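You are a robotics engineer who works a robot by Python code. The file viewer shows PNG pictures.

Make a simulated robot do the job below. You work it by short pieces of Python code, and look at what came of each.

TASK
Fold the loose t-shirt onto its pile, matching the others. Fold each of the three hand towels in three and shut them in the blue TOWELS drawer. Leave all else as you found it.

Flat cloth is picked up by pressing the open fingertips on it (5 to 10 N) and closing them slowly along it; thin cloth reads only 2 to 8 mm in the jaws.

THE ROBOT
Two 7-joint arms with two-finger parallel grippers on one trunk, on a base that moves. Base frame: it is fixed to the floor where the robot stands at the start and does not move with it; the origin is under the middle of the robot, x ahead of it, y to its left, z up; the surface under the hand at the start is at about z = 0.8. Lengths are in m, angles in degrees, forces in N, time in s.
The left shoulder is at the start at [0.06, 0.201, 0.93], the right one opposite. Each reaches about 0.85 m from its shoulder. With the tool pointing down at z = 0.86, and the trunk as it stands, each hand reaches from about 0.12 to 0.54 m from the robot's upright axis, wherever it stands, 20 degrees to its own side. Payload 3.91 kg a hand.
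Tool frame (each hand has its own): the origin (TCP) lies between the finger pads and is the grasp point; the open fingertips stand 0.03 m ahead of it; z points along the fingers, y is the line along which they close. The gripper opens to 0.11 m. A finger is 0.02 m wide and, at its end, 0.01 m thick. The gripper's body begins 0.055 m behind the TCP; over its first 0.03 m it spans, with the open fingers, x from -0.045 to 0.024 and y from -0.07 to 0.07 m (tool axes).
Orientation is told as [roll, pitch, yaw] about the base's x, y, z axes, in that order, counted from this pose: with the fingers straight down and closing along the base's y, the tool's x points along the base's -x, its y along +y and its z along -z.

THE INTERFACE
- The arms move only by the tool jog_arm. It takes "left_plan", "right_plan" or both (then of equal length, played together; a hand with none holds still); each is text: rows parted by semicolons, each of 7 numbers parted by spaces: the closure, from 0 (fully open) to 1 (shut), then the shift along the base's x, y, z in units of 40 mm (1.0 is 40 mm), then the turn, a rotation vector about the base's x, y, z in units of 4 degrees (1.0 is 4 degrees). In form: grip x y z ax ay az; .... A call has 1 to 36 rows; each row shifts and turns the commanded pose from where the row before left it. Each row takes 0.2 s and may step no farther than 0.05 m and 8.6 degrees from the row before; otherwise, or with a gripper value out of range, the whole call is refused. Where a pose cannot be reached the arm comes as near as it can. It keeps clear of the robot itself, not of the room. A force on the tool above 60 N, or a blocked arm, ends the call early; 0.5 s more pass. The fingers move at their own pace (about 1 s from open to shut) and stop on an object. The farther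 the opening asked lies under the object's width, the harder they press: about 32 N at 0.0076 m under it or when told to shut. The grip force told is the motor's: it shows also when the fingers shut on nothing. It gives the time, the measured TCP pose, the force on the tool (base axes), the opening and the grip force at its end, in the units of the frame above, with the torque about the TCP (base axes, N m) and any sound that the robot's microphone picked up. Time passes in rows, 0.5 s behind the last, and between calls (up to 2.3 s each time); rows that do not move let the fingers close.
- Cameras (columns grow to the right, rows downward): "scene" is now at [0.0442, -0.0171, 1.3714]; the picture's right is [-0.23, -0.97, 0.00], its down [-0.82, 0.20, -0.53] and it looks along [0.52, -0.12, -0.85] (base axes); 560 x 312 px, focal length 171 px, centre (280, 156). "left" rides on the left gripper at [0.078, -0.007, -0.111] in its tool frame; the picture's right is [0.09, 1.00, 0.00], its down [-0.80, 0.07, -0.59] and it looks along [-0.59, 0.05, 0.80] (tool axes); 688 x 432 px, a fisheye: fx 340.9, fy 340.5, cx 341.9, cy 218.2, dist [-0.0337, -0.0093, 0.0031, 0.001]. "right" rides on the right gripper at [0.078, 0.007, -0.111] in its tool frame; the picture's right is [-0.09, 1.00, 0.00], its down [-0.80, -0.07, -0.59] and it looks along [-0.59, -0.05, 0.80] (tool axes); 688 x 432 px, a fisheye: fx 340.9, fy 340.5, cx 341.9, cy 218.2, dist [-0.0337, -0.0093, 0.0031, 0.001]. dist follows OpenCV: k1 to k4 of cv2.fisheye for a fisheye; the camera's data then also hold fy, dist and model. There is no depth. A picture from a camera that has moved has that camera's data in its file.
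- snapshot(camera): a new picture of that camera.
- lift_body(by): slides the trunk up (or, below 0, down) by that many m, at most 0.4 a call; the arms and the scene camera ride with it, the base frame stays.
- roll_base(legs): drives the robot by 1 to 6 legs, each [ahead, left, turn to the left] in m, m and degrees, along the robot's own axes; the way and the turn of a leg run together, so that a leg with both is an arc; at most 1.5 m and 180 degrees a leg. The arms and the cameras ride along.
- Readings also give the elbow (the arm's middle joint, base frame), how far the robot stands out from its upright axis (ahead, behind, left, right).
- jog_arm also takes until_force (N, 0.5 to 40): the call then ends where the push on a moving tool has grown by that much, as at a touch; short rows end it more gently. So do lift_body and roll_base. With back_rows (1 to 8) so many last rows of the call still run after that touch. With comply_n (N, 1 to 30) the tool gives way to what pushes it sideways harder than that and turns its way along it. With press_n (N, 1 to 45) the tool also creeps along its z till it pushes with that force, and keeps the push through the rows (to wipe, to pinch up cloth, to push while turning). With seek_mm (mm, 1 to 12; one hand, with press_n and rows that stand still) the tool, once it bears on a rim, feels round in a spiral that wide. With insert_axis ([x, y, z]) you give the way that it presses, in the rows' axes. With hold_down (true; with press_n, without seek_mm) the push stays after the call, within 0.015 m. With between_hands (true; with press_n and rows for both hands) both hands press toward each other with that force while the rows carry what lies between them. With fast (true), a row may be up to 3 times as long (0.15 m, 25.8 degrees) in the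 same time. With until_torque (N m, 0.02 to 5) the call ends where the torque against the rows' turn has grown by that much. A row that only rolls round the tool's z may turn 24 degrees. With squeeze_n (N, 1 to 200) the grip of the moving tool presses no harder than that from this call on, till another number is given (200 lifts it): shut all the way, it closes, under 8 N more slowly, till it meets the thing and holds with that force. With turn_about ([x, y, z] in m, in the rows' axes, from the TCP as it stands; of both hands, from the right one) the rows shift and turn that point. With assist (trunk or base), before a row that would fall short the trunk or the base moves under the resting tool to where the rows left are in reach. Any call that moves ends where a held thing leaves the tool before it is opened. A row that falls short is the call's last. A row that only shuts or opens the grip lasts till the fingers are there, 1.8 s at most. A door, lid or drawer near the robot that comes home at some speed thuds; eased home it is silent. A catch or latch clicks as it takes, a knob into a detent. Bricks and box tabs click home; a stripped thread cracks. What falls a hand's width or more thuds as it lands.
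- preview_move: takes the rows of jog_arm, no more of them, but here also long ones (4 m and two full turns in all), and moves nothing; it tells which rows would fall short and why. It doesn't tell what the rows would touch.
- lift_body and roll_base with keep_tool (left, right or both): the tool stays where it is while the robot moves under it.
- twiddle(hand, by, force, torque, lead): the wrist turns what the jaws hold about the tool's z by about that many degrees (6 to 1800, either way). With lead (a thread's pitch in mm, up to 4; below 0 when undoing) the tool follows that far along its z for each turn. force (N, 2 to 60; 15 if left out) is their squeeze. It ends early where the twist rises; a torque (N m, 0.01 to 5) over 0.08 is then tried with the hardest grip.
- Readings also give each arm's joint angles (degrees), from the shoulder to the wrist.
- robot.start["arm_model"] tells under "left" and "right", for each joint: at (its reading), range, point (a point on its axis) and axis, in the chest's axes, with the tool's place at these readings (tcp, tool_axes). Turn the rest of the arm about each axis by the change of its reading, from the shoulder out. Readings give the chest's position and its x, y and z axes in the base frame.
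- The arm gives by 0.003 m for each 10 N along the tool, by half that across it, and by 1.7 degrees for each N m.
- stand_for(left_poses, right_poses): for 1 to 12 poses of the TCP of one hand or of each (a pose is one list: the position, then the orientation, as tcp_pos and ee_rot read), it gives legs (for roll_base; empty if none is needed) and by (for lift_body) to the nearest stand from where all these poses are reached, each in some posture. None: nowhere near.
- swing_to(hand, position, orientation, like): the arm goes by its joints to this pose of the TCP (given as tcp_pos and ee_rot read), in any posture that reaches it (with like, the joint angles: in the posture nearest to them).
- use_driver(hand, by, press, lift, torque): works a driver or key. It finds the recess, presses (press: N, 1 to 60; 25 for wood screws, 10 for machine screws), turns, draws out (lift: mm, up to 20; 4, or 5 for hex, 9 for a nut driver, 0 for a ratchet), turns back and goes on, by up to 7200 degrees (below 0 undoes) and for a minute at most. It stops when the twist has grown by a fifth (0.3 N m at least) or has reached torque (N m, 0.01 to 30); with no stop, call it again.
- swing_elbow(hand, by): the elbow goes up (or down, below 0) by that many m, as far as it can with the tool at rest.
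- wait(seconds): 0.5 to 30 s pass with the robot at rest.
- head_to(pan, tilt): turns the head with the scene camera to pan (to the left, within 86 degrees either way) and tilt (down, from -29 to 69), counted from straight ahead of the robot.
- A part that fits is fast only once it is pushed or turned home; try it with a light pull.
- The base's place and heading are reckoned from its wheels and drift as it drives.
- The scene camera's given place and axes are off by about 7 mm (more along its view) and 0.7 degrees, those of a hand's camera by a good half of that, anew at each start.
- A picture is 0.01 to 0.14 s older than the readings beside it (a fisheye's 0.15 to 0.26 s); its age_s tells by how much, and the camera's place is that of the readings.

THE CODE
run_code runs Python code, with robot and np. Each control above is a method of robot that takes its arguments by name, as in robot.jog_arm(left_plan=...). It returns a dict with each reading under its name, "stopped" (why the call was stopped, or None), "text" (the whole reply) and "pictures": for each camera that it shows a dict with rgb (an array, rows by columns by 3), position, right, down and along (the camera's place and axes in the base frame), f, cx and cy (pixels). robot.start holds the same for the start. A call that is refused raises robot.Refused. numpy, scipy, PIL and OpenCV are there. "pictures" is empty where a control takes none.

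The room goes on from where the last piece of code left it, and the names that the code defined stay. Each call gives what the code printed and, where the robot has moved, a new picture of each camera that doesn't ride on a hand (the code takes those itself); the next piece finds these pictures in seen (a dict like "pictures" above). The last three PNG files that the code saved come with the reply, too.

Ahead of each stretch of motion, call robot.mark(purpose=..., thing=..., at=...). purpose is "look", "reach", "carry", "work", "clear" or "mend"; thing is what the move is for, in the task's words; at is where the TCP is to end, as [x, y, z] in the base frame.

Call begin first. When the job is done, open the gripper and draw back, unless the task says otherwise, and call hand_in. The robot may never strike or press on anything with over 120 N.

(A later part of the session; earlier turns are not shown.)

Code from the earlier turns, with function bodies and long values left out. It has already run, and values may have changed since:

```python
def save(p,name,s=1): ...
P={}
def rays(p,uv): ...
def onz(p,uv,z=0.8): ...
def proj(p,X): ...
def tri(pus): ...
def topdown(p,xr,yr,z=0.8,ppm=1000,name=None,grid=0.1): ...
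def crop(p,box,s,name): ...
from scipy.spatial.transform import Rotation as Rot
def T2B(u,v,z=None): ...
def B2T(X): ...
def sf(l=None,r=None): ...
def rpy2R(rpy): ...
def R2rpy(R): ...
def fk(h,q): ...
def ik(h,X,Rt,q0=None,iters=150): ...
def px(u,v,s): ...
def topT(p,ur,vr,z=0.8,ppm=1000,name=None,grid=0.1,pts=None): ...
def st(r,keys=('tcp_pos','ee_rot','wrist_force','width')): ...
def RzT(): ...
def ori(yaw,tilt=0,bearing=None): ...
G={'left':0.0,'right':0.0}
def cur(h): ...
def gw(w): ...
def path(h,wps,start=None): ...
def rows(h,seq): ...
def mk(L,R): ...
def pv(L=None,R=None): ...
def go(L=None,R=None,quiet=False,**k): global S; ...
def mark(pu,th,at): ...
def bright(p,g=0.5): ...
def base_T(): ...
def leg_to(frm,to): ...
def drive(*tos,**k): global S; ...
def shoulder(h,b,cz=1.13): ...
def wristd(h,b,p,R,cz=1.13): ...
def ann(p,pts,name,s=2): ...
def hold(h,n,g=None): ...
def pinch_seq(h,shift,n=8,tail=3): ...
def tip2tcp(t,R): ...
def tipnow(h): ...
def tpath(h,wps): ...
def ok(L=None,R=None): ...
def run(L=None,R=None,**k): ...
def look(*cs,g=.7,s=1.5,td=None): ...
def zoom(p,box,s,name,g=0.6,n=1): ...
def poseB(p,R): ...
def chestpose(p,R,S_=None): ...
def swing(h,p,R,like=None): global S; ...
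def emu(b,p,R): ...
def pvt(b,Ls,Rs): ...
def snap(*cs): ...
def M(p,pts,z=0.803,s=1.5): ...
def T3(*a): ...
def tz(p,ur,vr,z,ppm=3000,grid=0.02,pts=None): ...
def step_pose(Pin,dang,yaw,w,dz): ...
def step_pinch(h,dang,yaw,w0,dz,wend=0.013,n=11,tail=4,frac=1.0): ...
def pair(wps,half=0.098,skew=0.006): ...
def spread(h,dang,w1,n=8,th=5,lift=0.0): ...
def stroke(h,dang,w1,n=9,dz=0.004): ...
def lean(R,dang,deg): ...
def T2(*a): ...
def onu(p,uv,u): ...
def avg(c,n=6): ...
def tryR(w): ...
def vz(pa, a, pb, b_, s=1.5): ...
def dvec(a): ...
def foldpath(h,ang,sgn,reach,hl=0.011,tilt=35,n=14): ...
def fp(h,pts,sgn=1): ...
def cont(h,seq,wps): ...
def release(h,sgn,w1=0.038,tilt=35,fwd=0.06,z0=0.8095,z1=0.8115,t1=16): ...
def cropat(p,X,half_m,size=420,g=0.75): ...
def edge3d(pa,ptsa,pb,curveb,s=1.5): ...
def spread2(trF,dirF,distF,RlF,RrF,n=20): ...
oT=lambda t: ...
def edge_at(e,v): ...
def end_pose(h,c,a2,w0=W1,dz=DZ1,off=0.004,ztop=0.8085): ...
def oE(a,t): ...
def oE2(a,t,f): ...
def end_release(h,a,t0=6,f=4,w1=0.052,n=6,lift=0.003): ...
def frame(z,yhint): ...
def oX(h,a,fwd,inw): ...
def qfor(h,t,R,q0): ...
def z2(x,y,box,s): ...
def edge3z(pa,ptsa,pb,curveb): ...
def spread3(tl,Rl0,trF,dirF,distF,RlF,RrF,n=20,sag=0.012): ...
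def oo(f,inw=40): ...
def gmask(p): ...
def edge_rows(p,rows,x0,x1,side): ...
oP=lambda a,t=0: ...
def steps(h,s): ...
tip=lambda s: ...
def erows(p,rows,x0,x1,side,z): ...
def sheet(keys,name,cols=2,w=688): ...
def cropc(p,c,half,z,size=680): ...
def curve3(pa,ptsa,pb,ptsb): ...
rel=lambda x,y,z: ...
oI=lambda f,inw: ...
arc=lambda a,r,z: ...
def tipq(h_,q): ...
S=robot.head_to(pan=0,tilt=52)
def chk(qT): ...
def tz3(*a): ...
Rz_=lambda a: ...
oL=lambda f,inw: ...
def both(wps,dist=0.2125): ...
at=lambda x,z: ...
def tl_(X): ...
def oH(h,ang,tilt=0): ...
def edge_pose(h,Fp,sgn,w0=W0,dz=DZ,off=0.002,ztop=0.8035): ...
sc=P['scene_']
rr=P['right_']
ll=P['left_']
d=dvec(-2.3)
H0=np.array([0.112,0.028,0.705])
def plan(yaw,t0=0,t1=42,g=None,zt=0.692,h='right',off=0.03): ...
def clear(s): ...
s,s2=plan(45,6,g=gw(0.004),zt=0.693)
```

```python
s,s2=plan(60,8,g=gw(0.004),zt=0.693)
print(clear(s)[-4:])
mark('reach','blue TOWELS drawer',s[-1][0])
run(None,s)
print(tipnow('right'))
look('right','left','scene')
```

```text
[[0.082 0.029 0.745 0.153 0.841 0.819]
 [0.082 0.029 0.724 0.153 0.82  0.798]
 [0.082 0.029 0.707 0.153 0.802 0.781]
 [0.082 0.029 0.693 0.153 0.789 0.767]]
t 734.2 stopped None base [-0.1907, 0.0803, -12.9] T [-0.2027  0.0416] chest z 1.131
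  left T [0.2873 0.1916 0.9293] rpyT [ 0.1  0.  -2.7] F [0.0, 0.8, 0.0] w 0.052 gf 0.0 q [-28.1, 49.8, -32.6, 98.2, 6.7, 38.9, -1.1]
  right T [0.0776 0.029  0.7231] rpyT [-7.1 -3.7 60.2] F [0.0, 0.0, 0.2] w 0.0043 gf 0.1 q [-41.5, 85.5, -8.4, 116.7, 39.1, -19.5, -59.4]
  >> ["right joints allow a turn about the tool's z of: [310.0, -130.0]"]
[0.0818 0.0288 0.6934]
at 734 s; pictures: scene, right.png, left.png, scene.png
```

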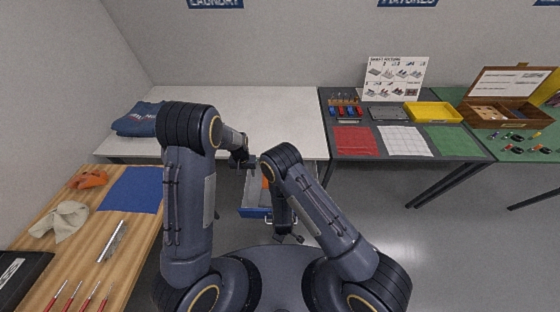

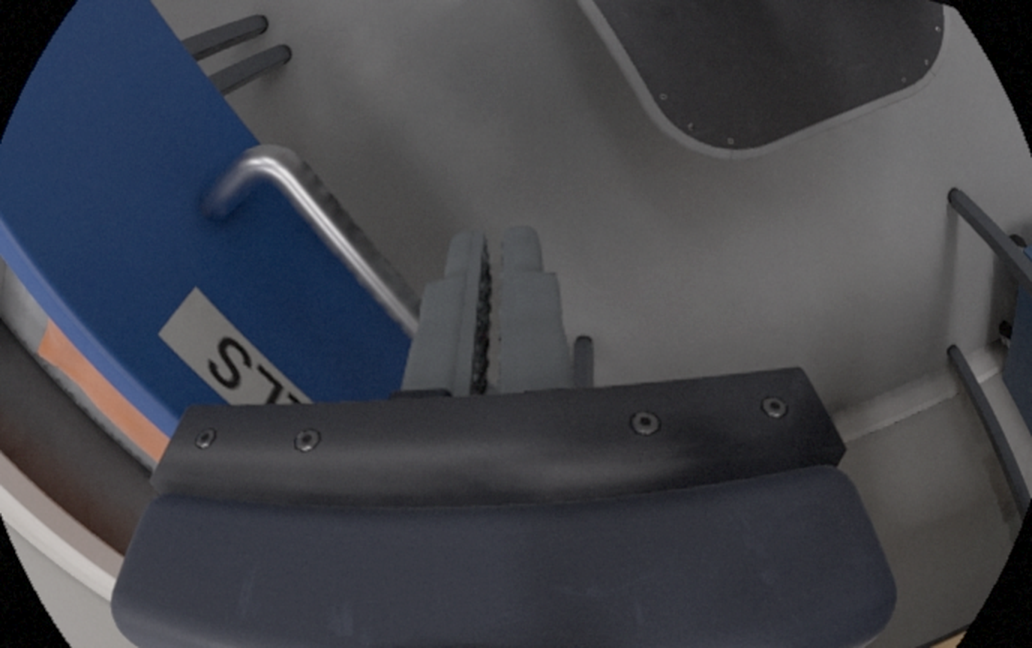

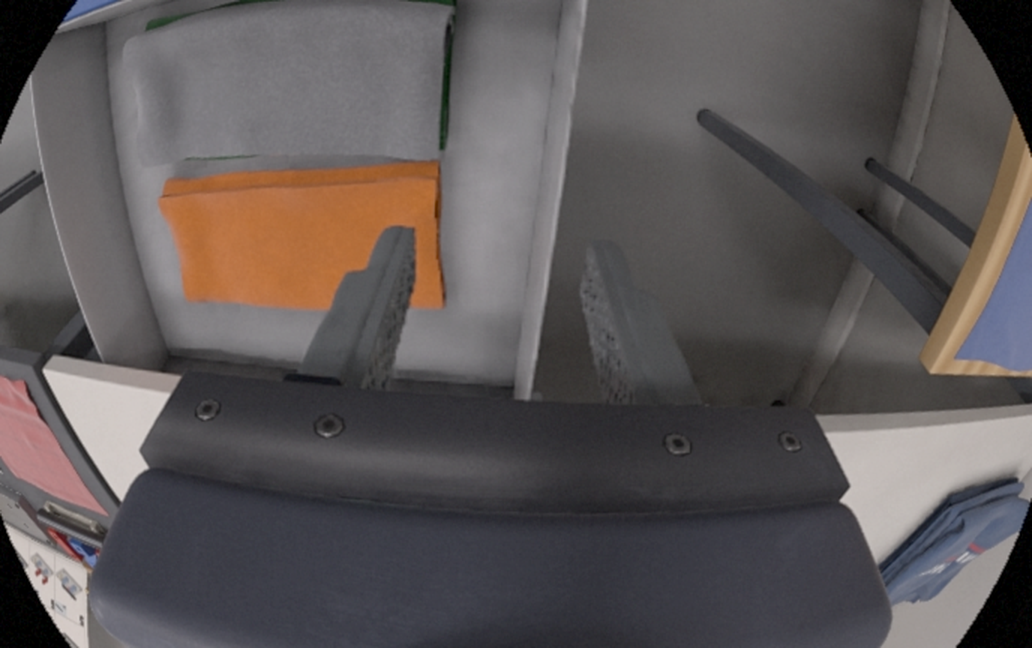

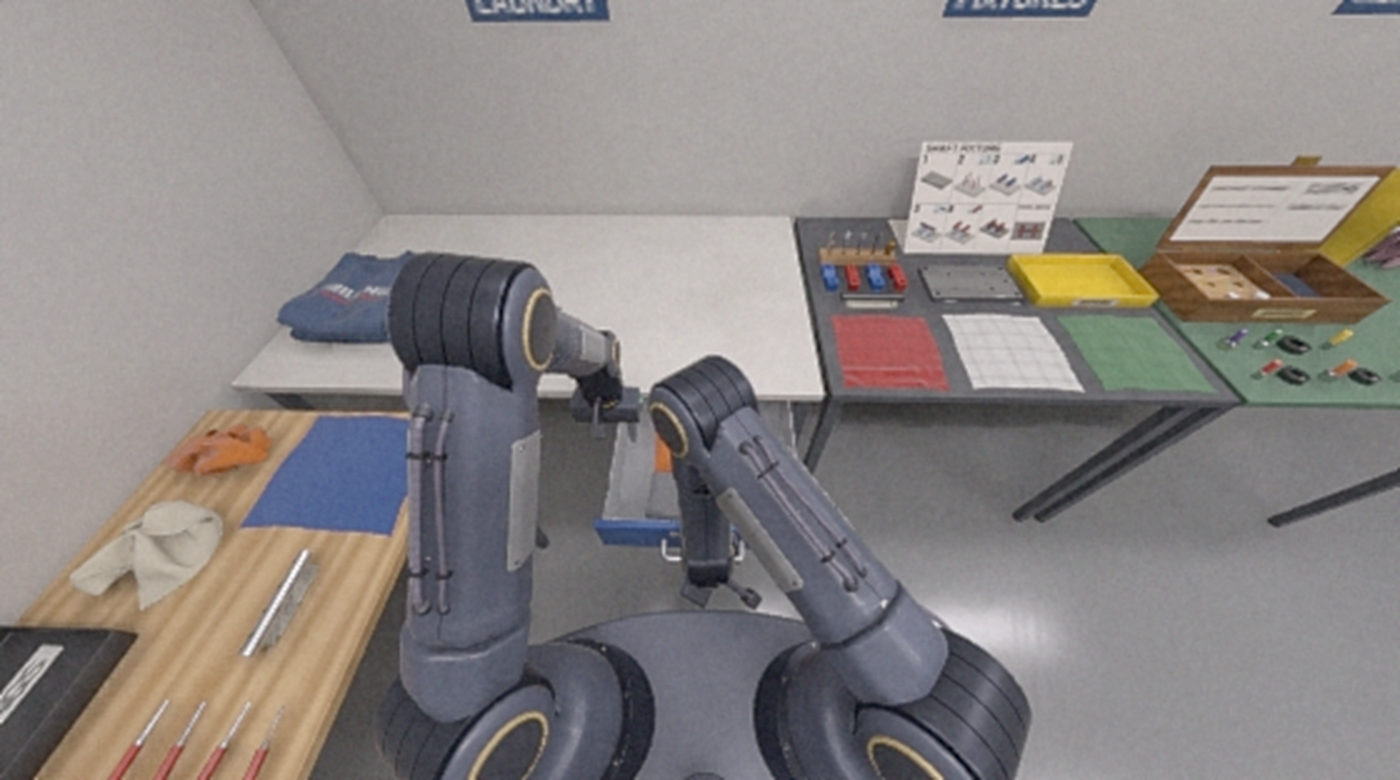

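```python
r2=P['right_']; sc2=P['scene_']
print('bar right corner',T3((r2,(272,160),1.5),(sc2,(741,557),2.5)))
print('post base',T3((r2,(215,208),1.5),(sc2,(741,540),2.5)))
for z in (0.695,0.705,0.715): print(z,M(r2,[(300,190),(350,255),(410,322)],z))
print('face top',M(r2,[(10,250),(80,355),(160,440)],0.77))
t=tipnow('right'); d=dvec(-2.3)
e=t+d*0.305; e[2]=0.690
sp=tpath('right',[(2,t+d*0.018,ori(60,10,-2.3),None),(4,t+d*0.05,ori(60,14,-2.3),None),(13,[*(t+d*0.275)[:2],0.690],ori(60,41,-2.3),None),(16,e,ori(60,44,-2.3),None)])
print(steps('right',sp)); print(clear(sp)); pv(None,sp)
```

```text
bar right corner (array([ 0.1065, -0.0429,  0.7131]), array([0.0025, 0.0025]))
post base (array([ 0.1417, -0.0466,  0.7082]), array([0.0021, 0.0021]))
0.695 [[ 0.1204 -0.0278  0.695 ]
 [ 0.1235  0.0004  0.695 ]
 [ 0.1249  0.0335  0.695 ]]
0.705 [[ 0.1124 -0.028   0.705 ]
 [ 0.1153 -0.0019  0.705 ]
 [ 0.1166  0.0286  0.705 ]]
0.715 [[ 0.1044 -0.0283  0.715 ]
 [ 0.1071 -0.0043  0.715 ]
 [ 0.1083  0.0238  0.715 ]]
face top [[ 0.1512 -0.0832  0.77  ]
 [ 0.1627 -0.0467  0.77  ]
 [ 0.1691 -0.0106  0.77  ]]
(np.float64(0.0281), np.float64(3.0))
[[0.089 0.029 0.693 0.158 0.79  0.766]
 [0.1   0.028 0.693 0.167 0.791 0.764]
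 [0.114 0.028 0.693 0.178 0.794 0.761]
 [0.132 0.027 0.693 0.192 0.796 0.758]
 [0.153 0.026 0.693 0.208 0.799 0.753]
 [0.178 0.025 0.693 0.227 0.801 0.748]
 [0.206 0.024 0.693 0.249 0.803 0.742]
 [0.235 0.023 0.692 0.273 0.805 0.736]
 [0.265 0.021 0.691 0.296 0.806 0.73 ]
 [0.293 0.02  0.691 0.318 0.807 0.724]
 [0.319 0.019 0.69  0.338 0.808 0.718]
 [0.34  0.018 0.69  0.353 0.808 0.712]
 [0.357 0.018 0.69  0.364 0.809 0.706]
 [0.369 0.017 0.69  0.374 0.809 0.704]
 [0.379 0.017 0.69  0.382 0.809 0.702]
 [0.387 0.017 0.69  0.387 0.809 0.7  ]]
PREVIEW every row is in reach
at 734 s; pictures: scene
```

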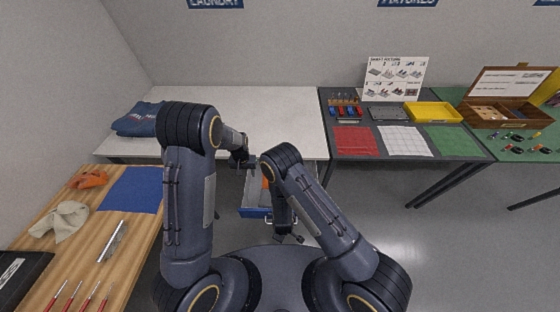

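```python
e=t+d*0.305; e[2]=0.681
sp=tpath('right',[(2,t+d*0.018,ori(60,10,-2.3),None),(4,[*(t+d*0.05)[:2],0.692],ori(60,14,-2.3),None),(13,[*(t+d*0.275)[:2],0.682],ori(60,41,-2.3),None),(16,e,ori(60,44,-2.3),None)])
mark('work','blue TOWELS drawer',tip2tcp(e+d*0.04,ori(60,44,-2.3)))
run(None,sp)
print(S['text'][-400:])
print(tipnow('right'))
look('right','left','scene')
```

```text
t 737.8 stopped None base [-0.1906, 0.0803, -12.9] T [-0.2026  0.0416] chest z 1.1303
  left T [0.2875 0.1916 0.9293] rpyT [ 0.1  0.  -2.7] F [-0.4, 1.0, -0.5] w 0.052 gf 0.0 q [-28.2, 49.7, -32.6, 98.2, 6.6, 39.0, -1.1]
  right T [0.3651 0.0178 0.7021] rpyT [-40.7 -18.9  66.6] F [-3.2, -1.5, -1.0] w 0.004 gf 0.1 q [-34.1, 98.1, -25.4, 79.7, 37.9, -28.1, -64.0]
  >> ["right joints allow a turn about the tool's z of: [320.0, -200.0]"]
28.1, -64.0]
right_elbow: [0.135, -0.003, 1.15]
right joints allow a turn about the tool's z of: [320.0, -200.0]
trunk travel left (down, up): [-0.575, 0.015]
robot x, y, heading: [-0.1906, 0.0803, -12.9]
stands out: [0.6, 0.29, 0.3, 0.3]
chest position: [-0.1888, 0.0803, 1.1303]
chest axes: [[0.9752, -0.2214, -0.0024], [0.2214, 0.9752, -0.0004], [0.0024, -0.0001, 1.0]]
head pan, tilt: [0.1, 52.0]
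[0.386  0.0168 0.6806]
at 738 s; pictures: scene, right.png, left.png, scene.png
```

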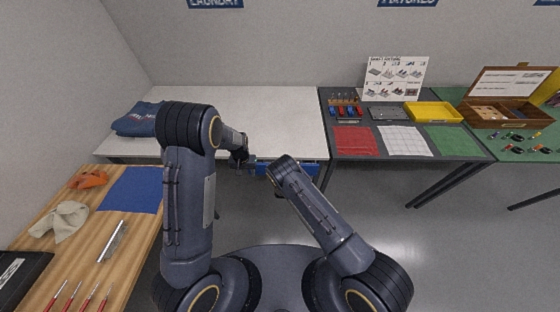

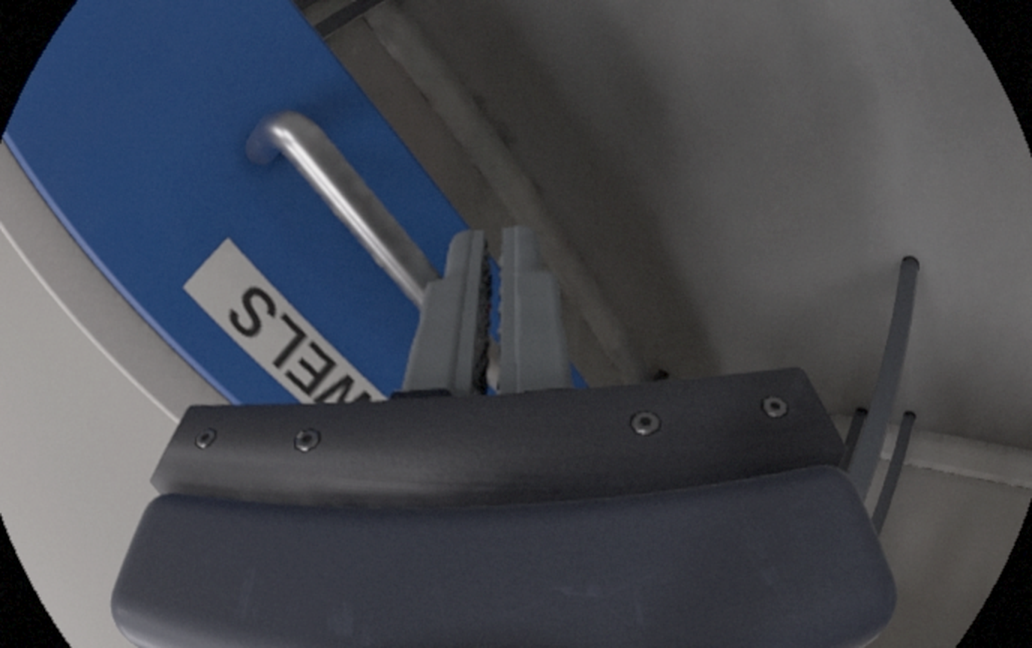

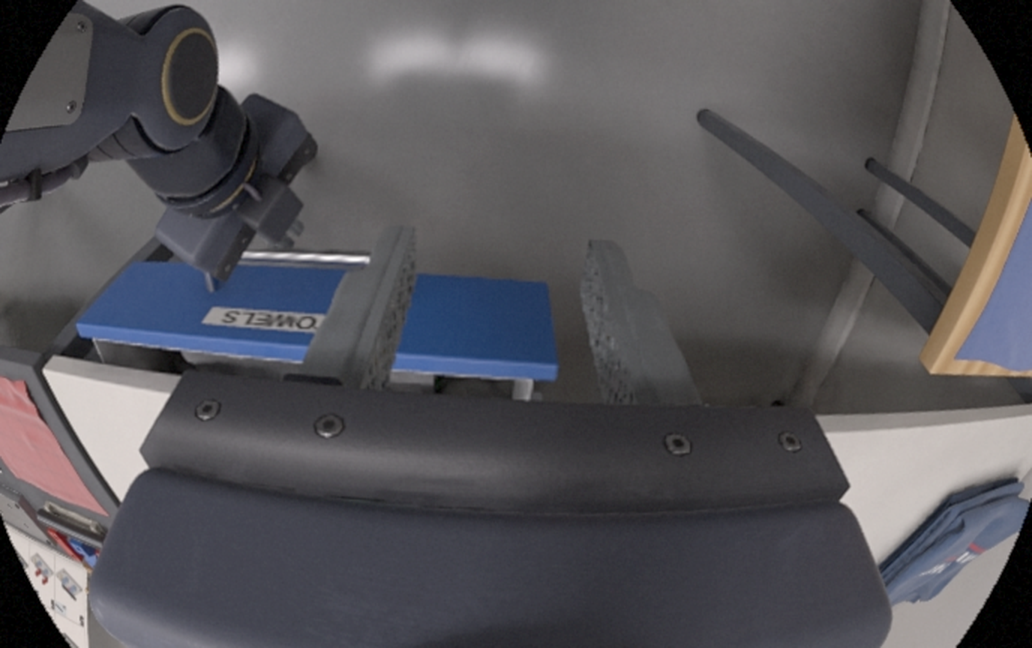

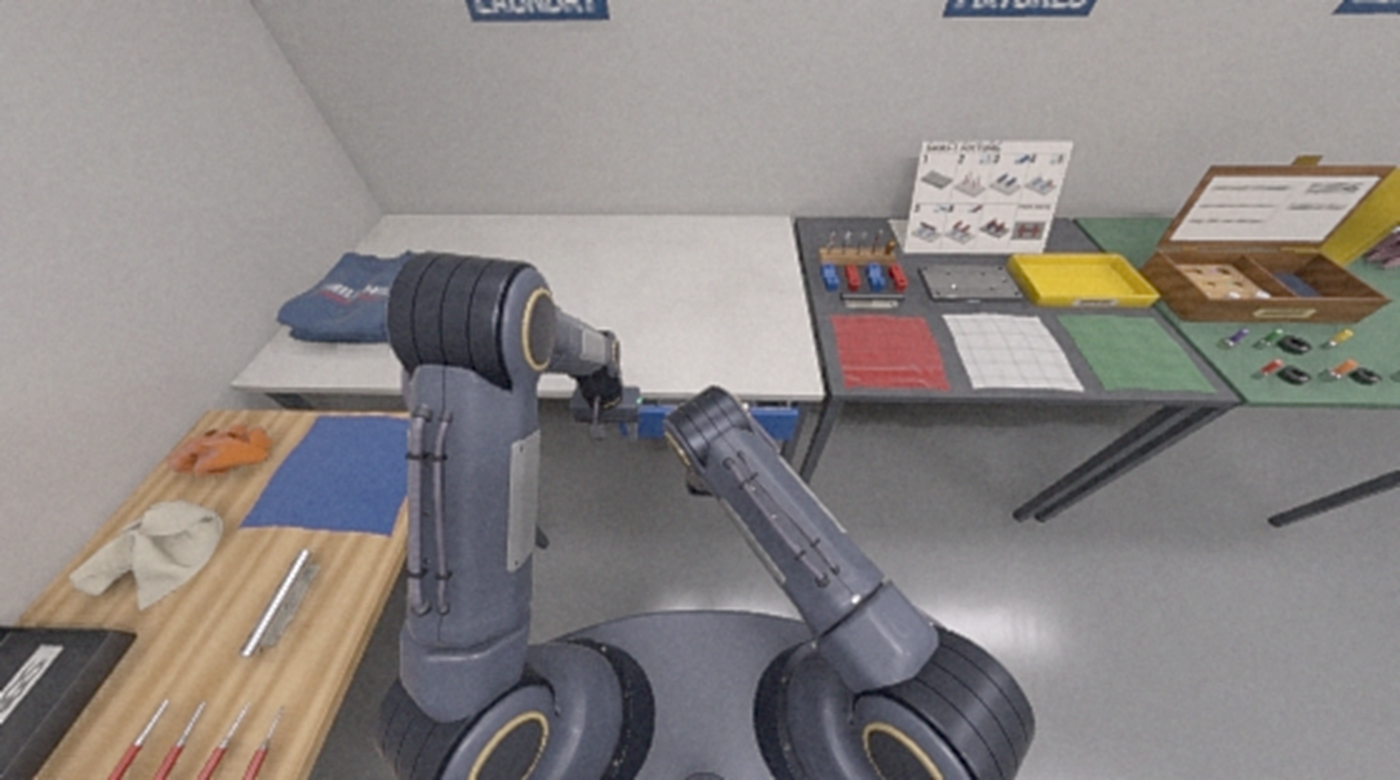

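```python
t1=tipnow('right'); R1=cur('right')[1]
sp=tpath('right',[(12,t1+d*0.055,R1,None)])
run(None,sp,until_force=9)
print(S['text'][:600])
print(tipnow('right'),tipnow('right')-t1)
look('right','left','scene')
```

```text
t 740.8 stopped stopped in row 12 (right hand): the force on the tool changed by as much as was asked; the commanded pose now lies on the row's line, as far along as the tool got base [-0.1906, 0.0803, -12.9] T [-0.2026  0.0416] chest z 1.1303
  left T [0.2875 0.1917 0.9292] rpyT [ 0.1  0.  -2.7] F [-0.3, 1.0, -0.5] w 0.052 gf 0.0 q [-28.2, 49.6, -32.6, 98.3, 6.6, 39.0, -1.1]
  right T [0.4103 0.0162 0.7006] rpyT [-40.1 -18.6  67. ] F [-1.2, -0.1, -2.5] w 0.004 gf 0.1 q [-32.1, 100.3, -29.8, 69.7, 40.9, -19.3, -67.4]
  >> ["right joints allow a turn about the tool's z of: [330.0, -210.0]", 'heard: click', "stopped in row 12 (right hand): the force on the tool changed by as much as was asked; the commanded pose now lies on the row's line, as far along as the tool got"]
clock: 740.8
left_tcp_pos: [0.3194, 0.1319, 0.9292]
left_ee_rot: [0.1, 0.0, -13.9]
left_wrist_force: [-0.3, 1.0, -0.5]
left_torque: [-0.13, -0.02, -0.04]
left_width: 0.052
left_grip_force: 0.0
left_joint angles: [-28.2, 49.6, -32.6, 98.3, 6.6, 39.0, -1.1]
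left_elbow: [0.124, 0.175, 1.378]
right_tcp_pos: [0.4056, -0.0642, 0.7006]
right_ee_rot: [-40.1, -18.6, 55.7]
right_wrist_force: [-1.2, -0.1, -2.5]
right_torque: [0.03, 0.1, 0.02]
right_width: 0.004
right_grip_force: 0.1
right_joint angles: [-32.1, 100.3, -29.8, 69.7, 40.9, -19.3, -67.4]
right_elbow: [0.138, -0.009, 1.134]
right joints allow 
[0.431  0.0153 0.6789] [ 0.0449 -0.0015 -0.0017]
at 741 s; pictures: scene, right.png, left.png, scene.png
```

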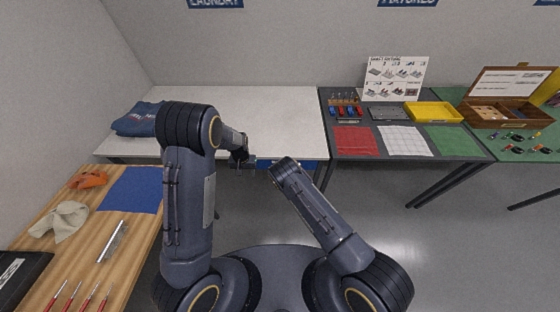

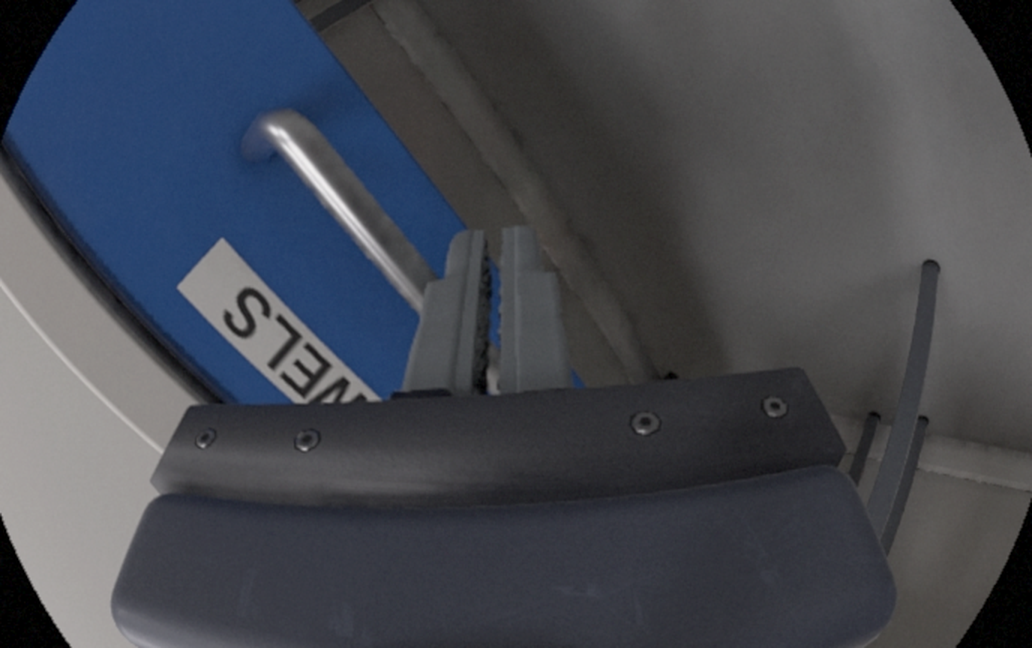

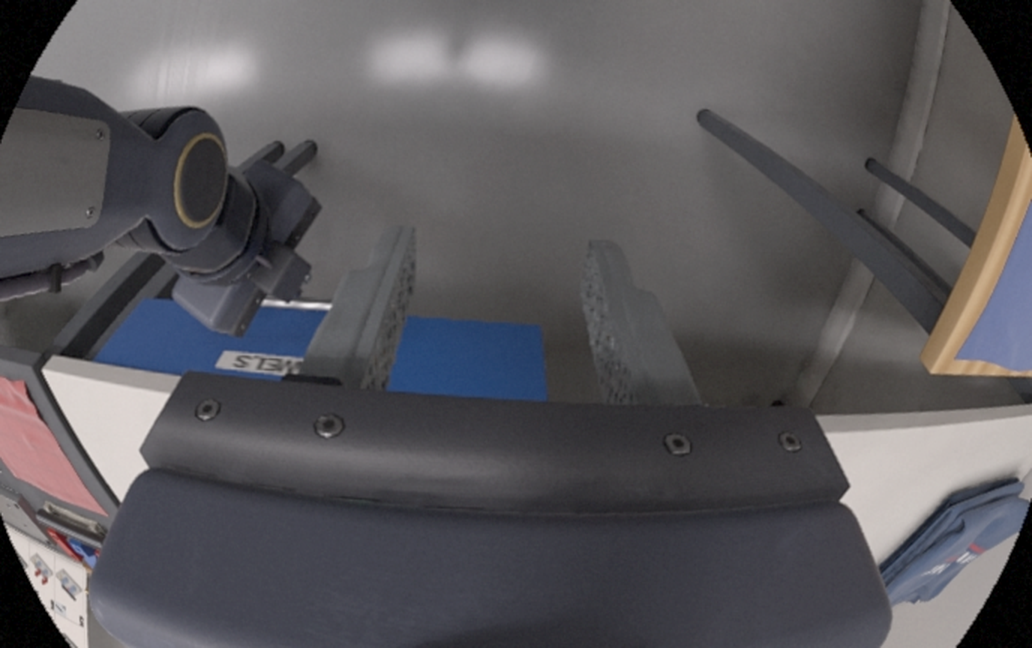

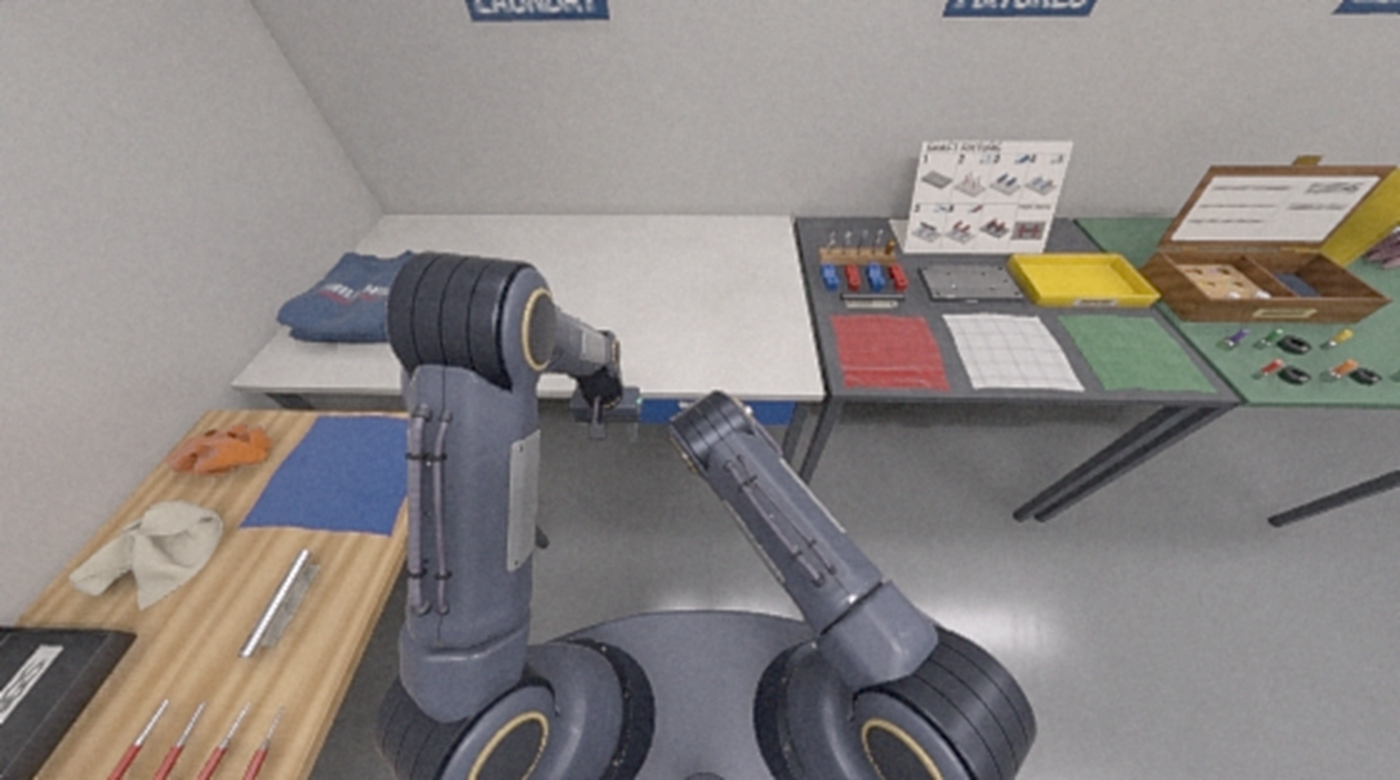

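```python
t2=tipnow('right'); R2=cur('right')[1]; g0=G['right']
sR=tpath('right',[(2,t2-d*0.045,R2,g0),(4,t2-d*0.11+np.array([0,-0.01,0.025]),ori(55,36,-2.3),0.75),(11,[0.22,-0.15,0.86],ori(20,5,-2.3),0.0)])
tl=tipnow('left'); RL=cur('left')[1]
sL=tpath('left',[(11,[0.23,0.21,tl[2]],RL,0.0)])
print(steps('right',sR),steps('left',sL)); print(clear(sR))
mark('clear','blue TOWELS drawer',sR[-1][0])
run(sL,sR)
look('right','left','scene')
```

```text
(np.float64(0.0467), np.float64(6.6)) (np.float64(0.0055), np.float64(0.0))
[[ 0.411  0.017  0.679  0.413  0.798  0.69 ]
 [ 0.386  0.017  0.679  0.388  0.798  0.69 ]
 [ 0.352  0.015  0.688  0.362  0.806  0.706]
 [ 0.321  0.01   0.704  0.338  0.822  0.73 ]
 [ 0.3    0.001  0.72   0.325  0.836  0.755]
 [ 0.279 -0.012  0.738  0.313  0.852  0.782]
 [ 0.261 -0.031  0.758  0.301  0.868  0.81 ]
 [ 0.244 -0.054  0.78   0.291  0.887  0.84 ]
 [ 0.232 -0.082  0.805  0.283  0.906  0.872]
 [ 0.223 -0.114  0.831  0.279  0.928  0.905]
 [ 0.22  -0.15   0.86   0.279  0.951  0.94 ]]
t 743.5 stopped None base [-0.1906, 0.0803, -12.9] T [-0.2026  0.0416] chest z 1.1302
  left T [0.2296 0.2093 0.9293] rpyT [-0.1 -0.1 -2.8] F [-0.2, 0.8, -0.5] w 0.11 gf 0.2 q [-29.8, 43.4, -34.0, 111.5, 5.1, 31.5, -2.1]
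  right T [ 0.2174 -0.1503  0.8919] rpyT [-2.4 -4.9 20. ] F [0.0, -0.2, 0.0] w 0.1098 gf 0.1 q [-37.9, 54.3, -46.5, 115.7, 42.8, 22.6, -55.1]
  >> ["left joints allow a turn about the tool's z of: [220.0, -220.0]", "right joints allow a turn about the tool's z of: [250.0, -210.0]"]
at 744 s; pictures: scene, right.png, left.png, scene.png
```

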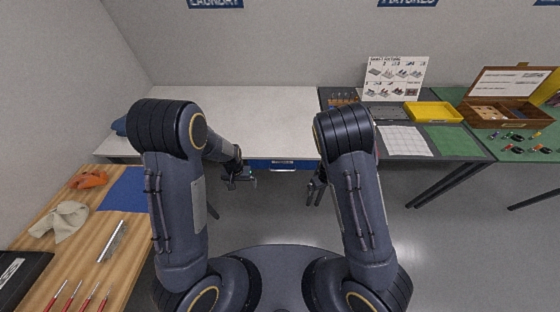

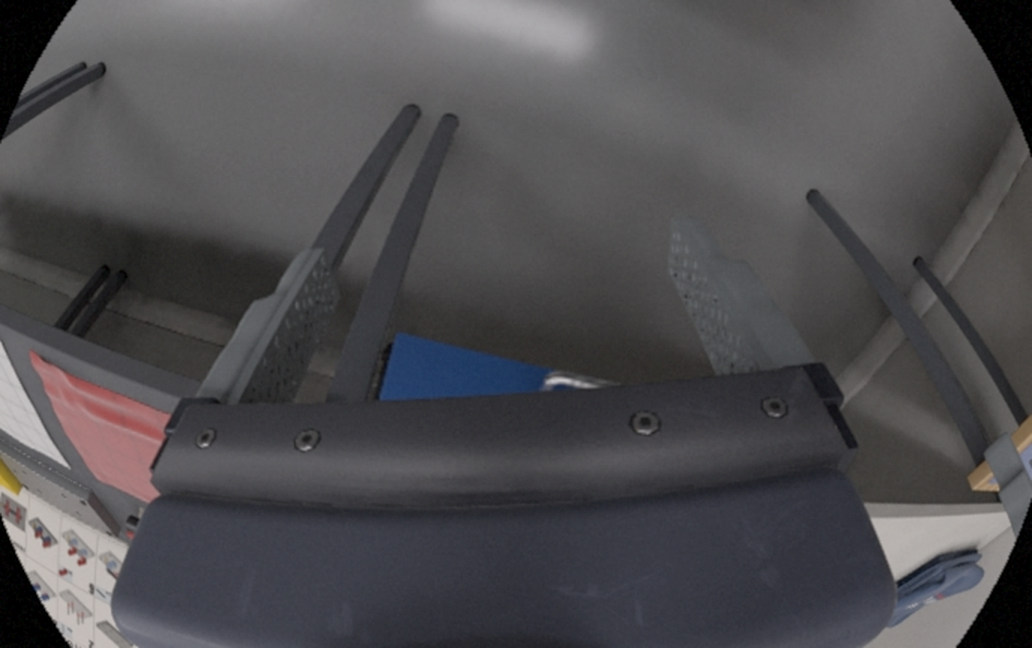

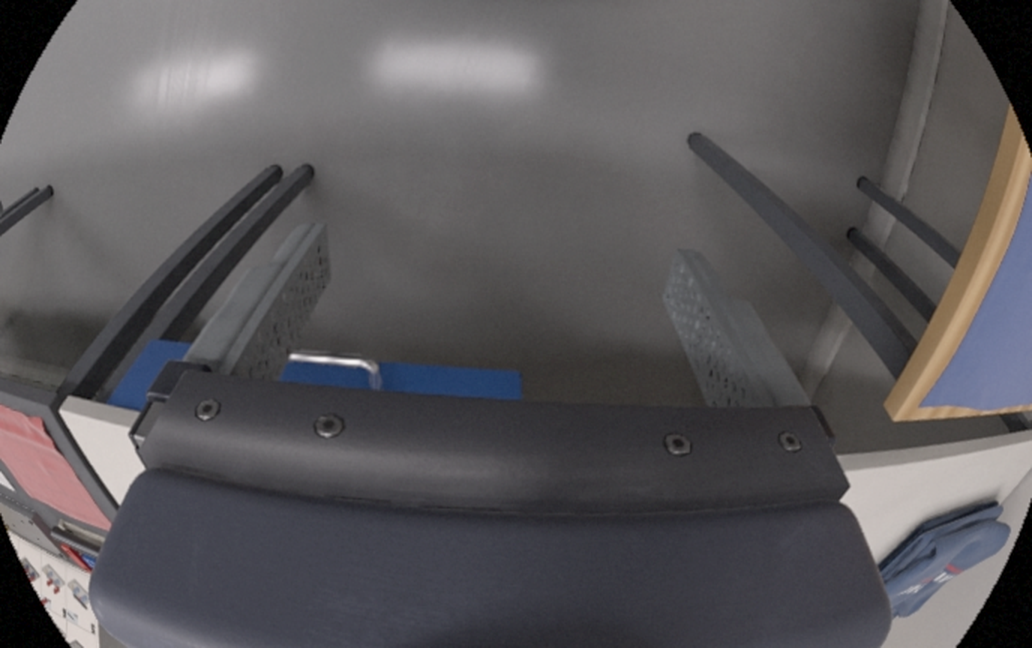

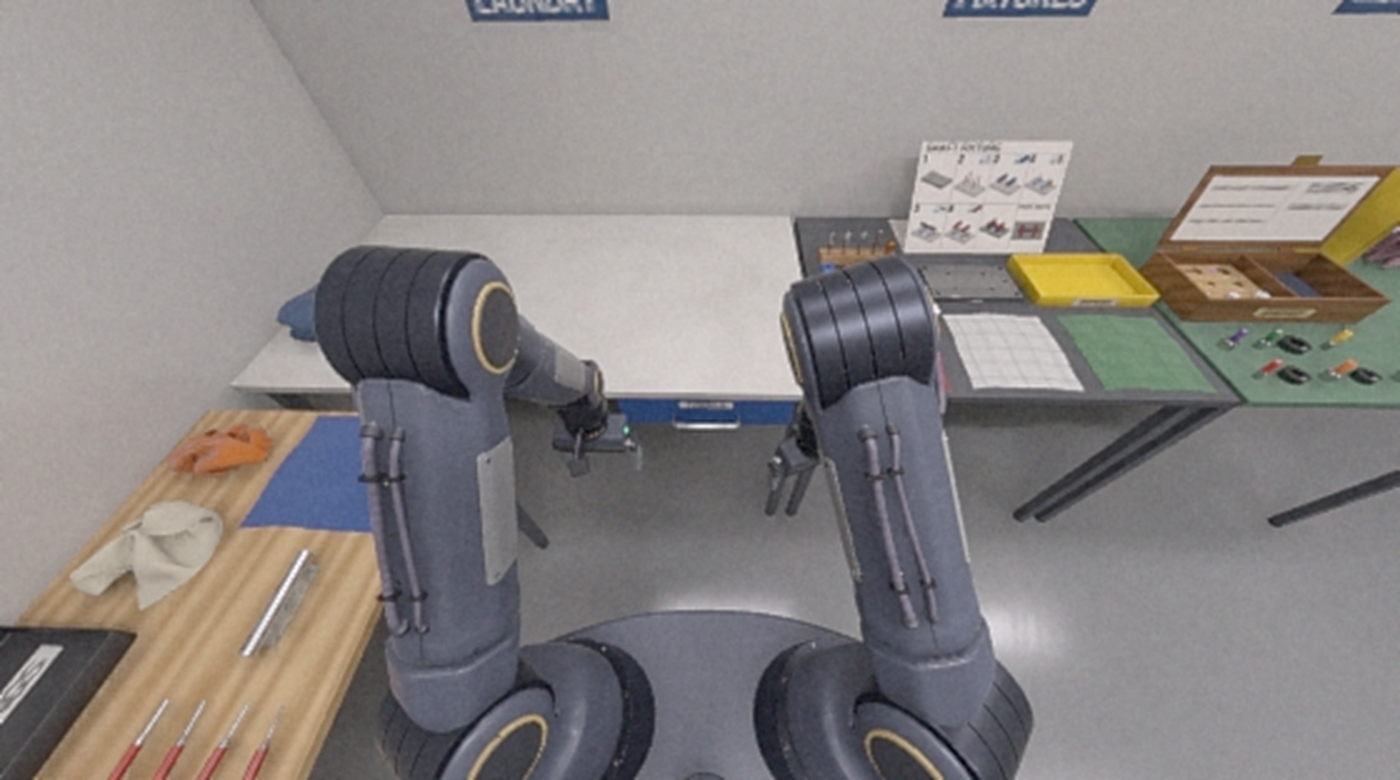

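```python
sc=P['scene_']
print('bar',M(sc,[(676,427),(737,427)],0.706,2.5))
print('left corner',T3((sc,(676,427),2.5),(P['left_'],(372,364),1.5)))
save(bright(robot.start['pictures']['scene'],.7),'start.png',2.5)
zoom(sc2,(80,80,200,150),9,'pile.png',g=.7)
zoom(avg('scene'),(225,140,345,190),10,'dr.png',g=.7)
```

```text
bar [[ 0.4194  0.086   0.706 ]
 [ 0.4156 -0.0622  0.706 ]]
left corner (array([0.4349, 0.0914, 0.701 ]), array([0.0114, 0.0114]))
at 744 s; pictures: start.png, pile.png, dr.png
```

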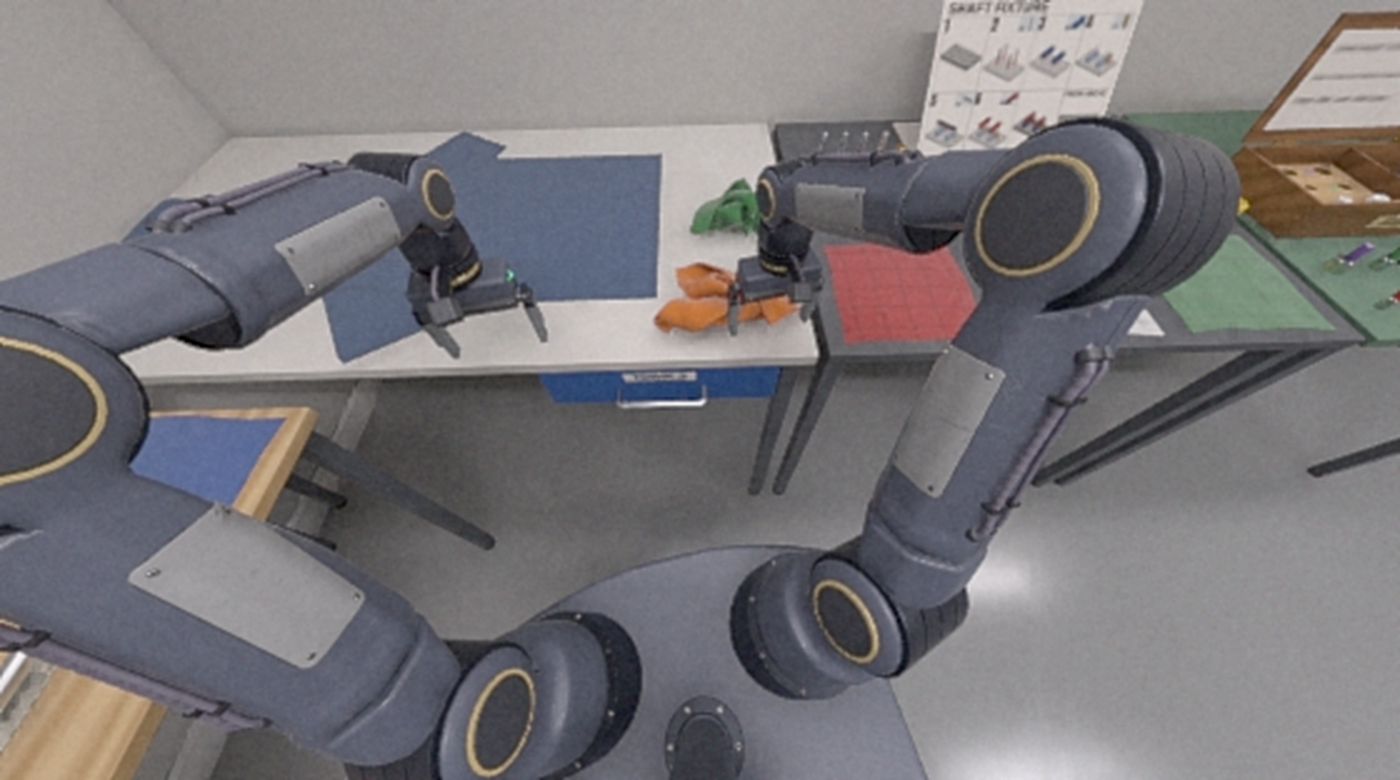

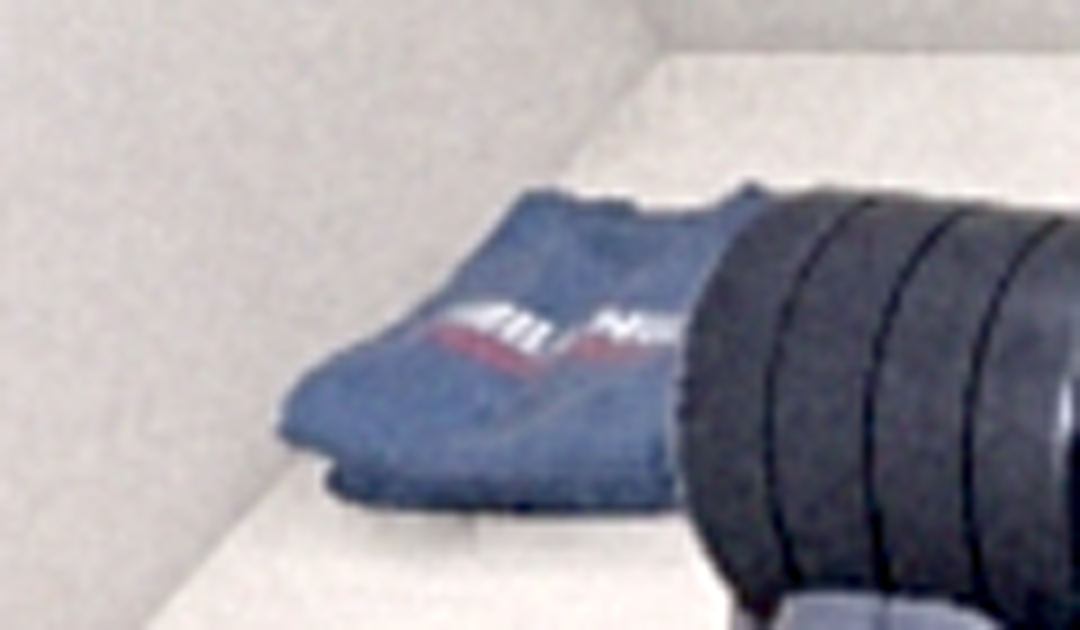

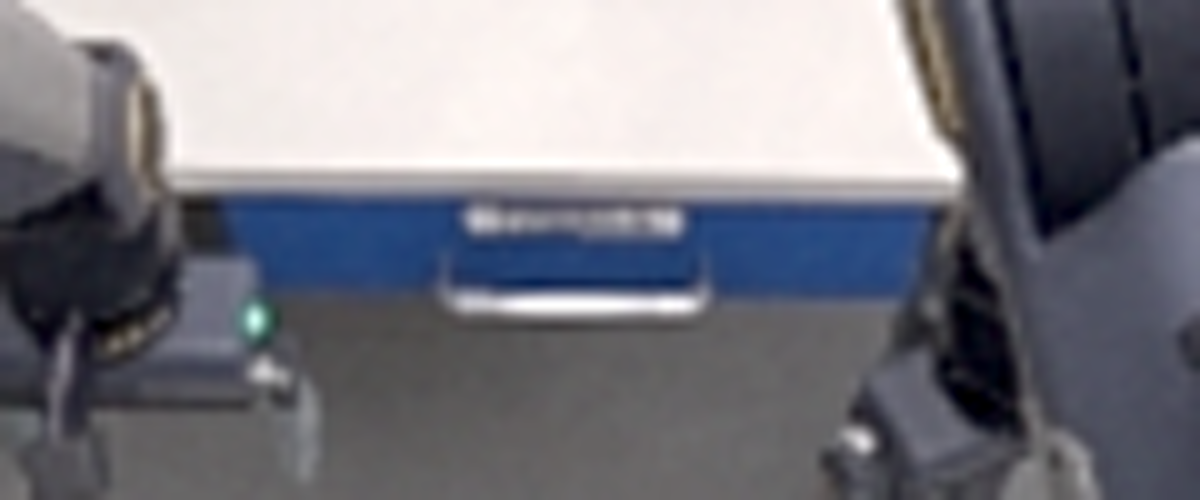

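```python
def prof(p,col,r0,r1):
    a=p['rgb'][r0:r1,col-4:col+5].astype(float).mean(1)
    return a
s0=robot.start['pictures']['scene']; s1=avg('scene')
for nm,p,col,r0,r1 in (('start',s0,264,140,168),('now',s1,282,152,176)):
    a=prof(p,col,r0,r1); print(nm); 
    for i,x in enumerate(a):
        r=r0+i
        print(r,x.round(),B2T(onz(p,[(col,r)],0.80))[0,0].round(3),B2T(onz(p,[(col,r)],0.706))[0,0].round(3))
```

```text
start
140 [190. 181. 178.] 0.487 0.56
141 [189. 180. 177.] 0.482 0.554
142 [191. 182. 180.] 0.477 0.548
143 [195. 186. 184.] 0.472 0.542
144 [157. 149. 146.] 0.467 0.536
145 [122. 115. 114.] 0.462 0.53
146 [119. 116. 119.] 0.457 0.524
147 [82. 80. 92.] 0.452 0.518
148 [53. 53. 68.] 0.447 0.512
149 [100.  99. 109.] 0.442 0.507
150 [72. 70. 75.] 0.437 0.501
151 [ 92.  93. 103.] 0.432 0.495
152 [49. 56. 80.] 0.427 0.49
153 [22. 37. 73.] 0.422 0.484
154 [21. 40. 80.] 0.417 0.478
155 [19. 39. 79.] 0.413 0.473
156 [19. 39. 80.] 0.408 0.467
157 [18. 38. 77.] 0.403 0.462
158 [20. 37. 73.] 0.399 0.457
159 [17. 27. 54.] 0.394 0.451
160 [104. 108. 123.] 0.39 0.446
161 [229. 228. 235.] 0.385 0.441
162 [123. 121. 123.] 0.381 0.436
163 [47. 45. 47.] 0.376 0.43
164 [55. 53. 54.] 0.372 0.425
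165 [58. 56. 57.] 0.367 0.42
166 [58. 57. 57.] 0.363 0.415
167 [59. 57. 57.] 0.359 0.41
now
152 [196. 188. 185.] 0.486 0.563
153 [196. 187. 185.] 0.478 0.554
154 [195. 187. 185.] 0.471 0.546
155 [199. 191. 188.] 0.463 0.537
156 [200. 191. 189.] 0.456 0.529
157 [138. 131. 130.] 0.449 0.521
158 [109. 104. 106.] 0.442 0.513
159 [83. 80. 88.] 0.434 0.505
160 [48. 46. 57.] 0.427 0.497
161 [82. 80. 88.] 0.42 0.489
162 [79. 79. 89.] 0.413 0.481
163 [45. 51. 71.] 0.406 0.473
164 [22. 35. 65.] 0.4 0.466
165 [20. 36. 70.] 0.393 0.458
166 [20. 37. 72.] 0.386 0.451
167 [19. 34. 67.] 0.379 0.443
168 [16. 26. 52.] 0.373 0.436
169 [104. 106. 121.] 0.366 0.428
170 [227. 224. 230.] 0.36 0.421
171 [109. 106. 108.] 0.353 0.414
172 [43. 41. 42.] 0.347 0.407
173 [53. 52. 52.] 0.341 0.4
174 [55. 54. 54.] 0.334 0.393
175 [54. 53. 54.] 0.328 0.386
at 744 s; pictures: none, as the robot has not moved
```

Request:
hand_in()

```text
Handed in.
```

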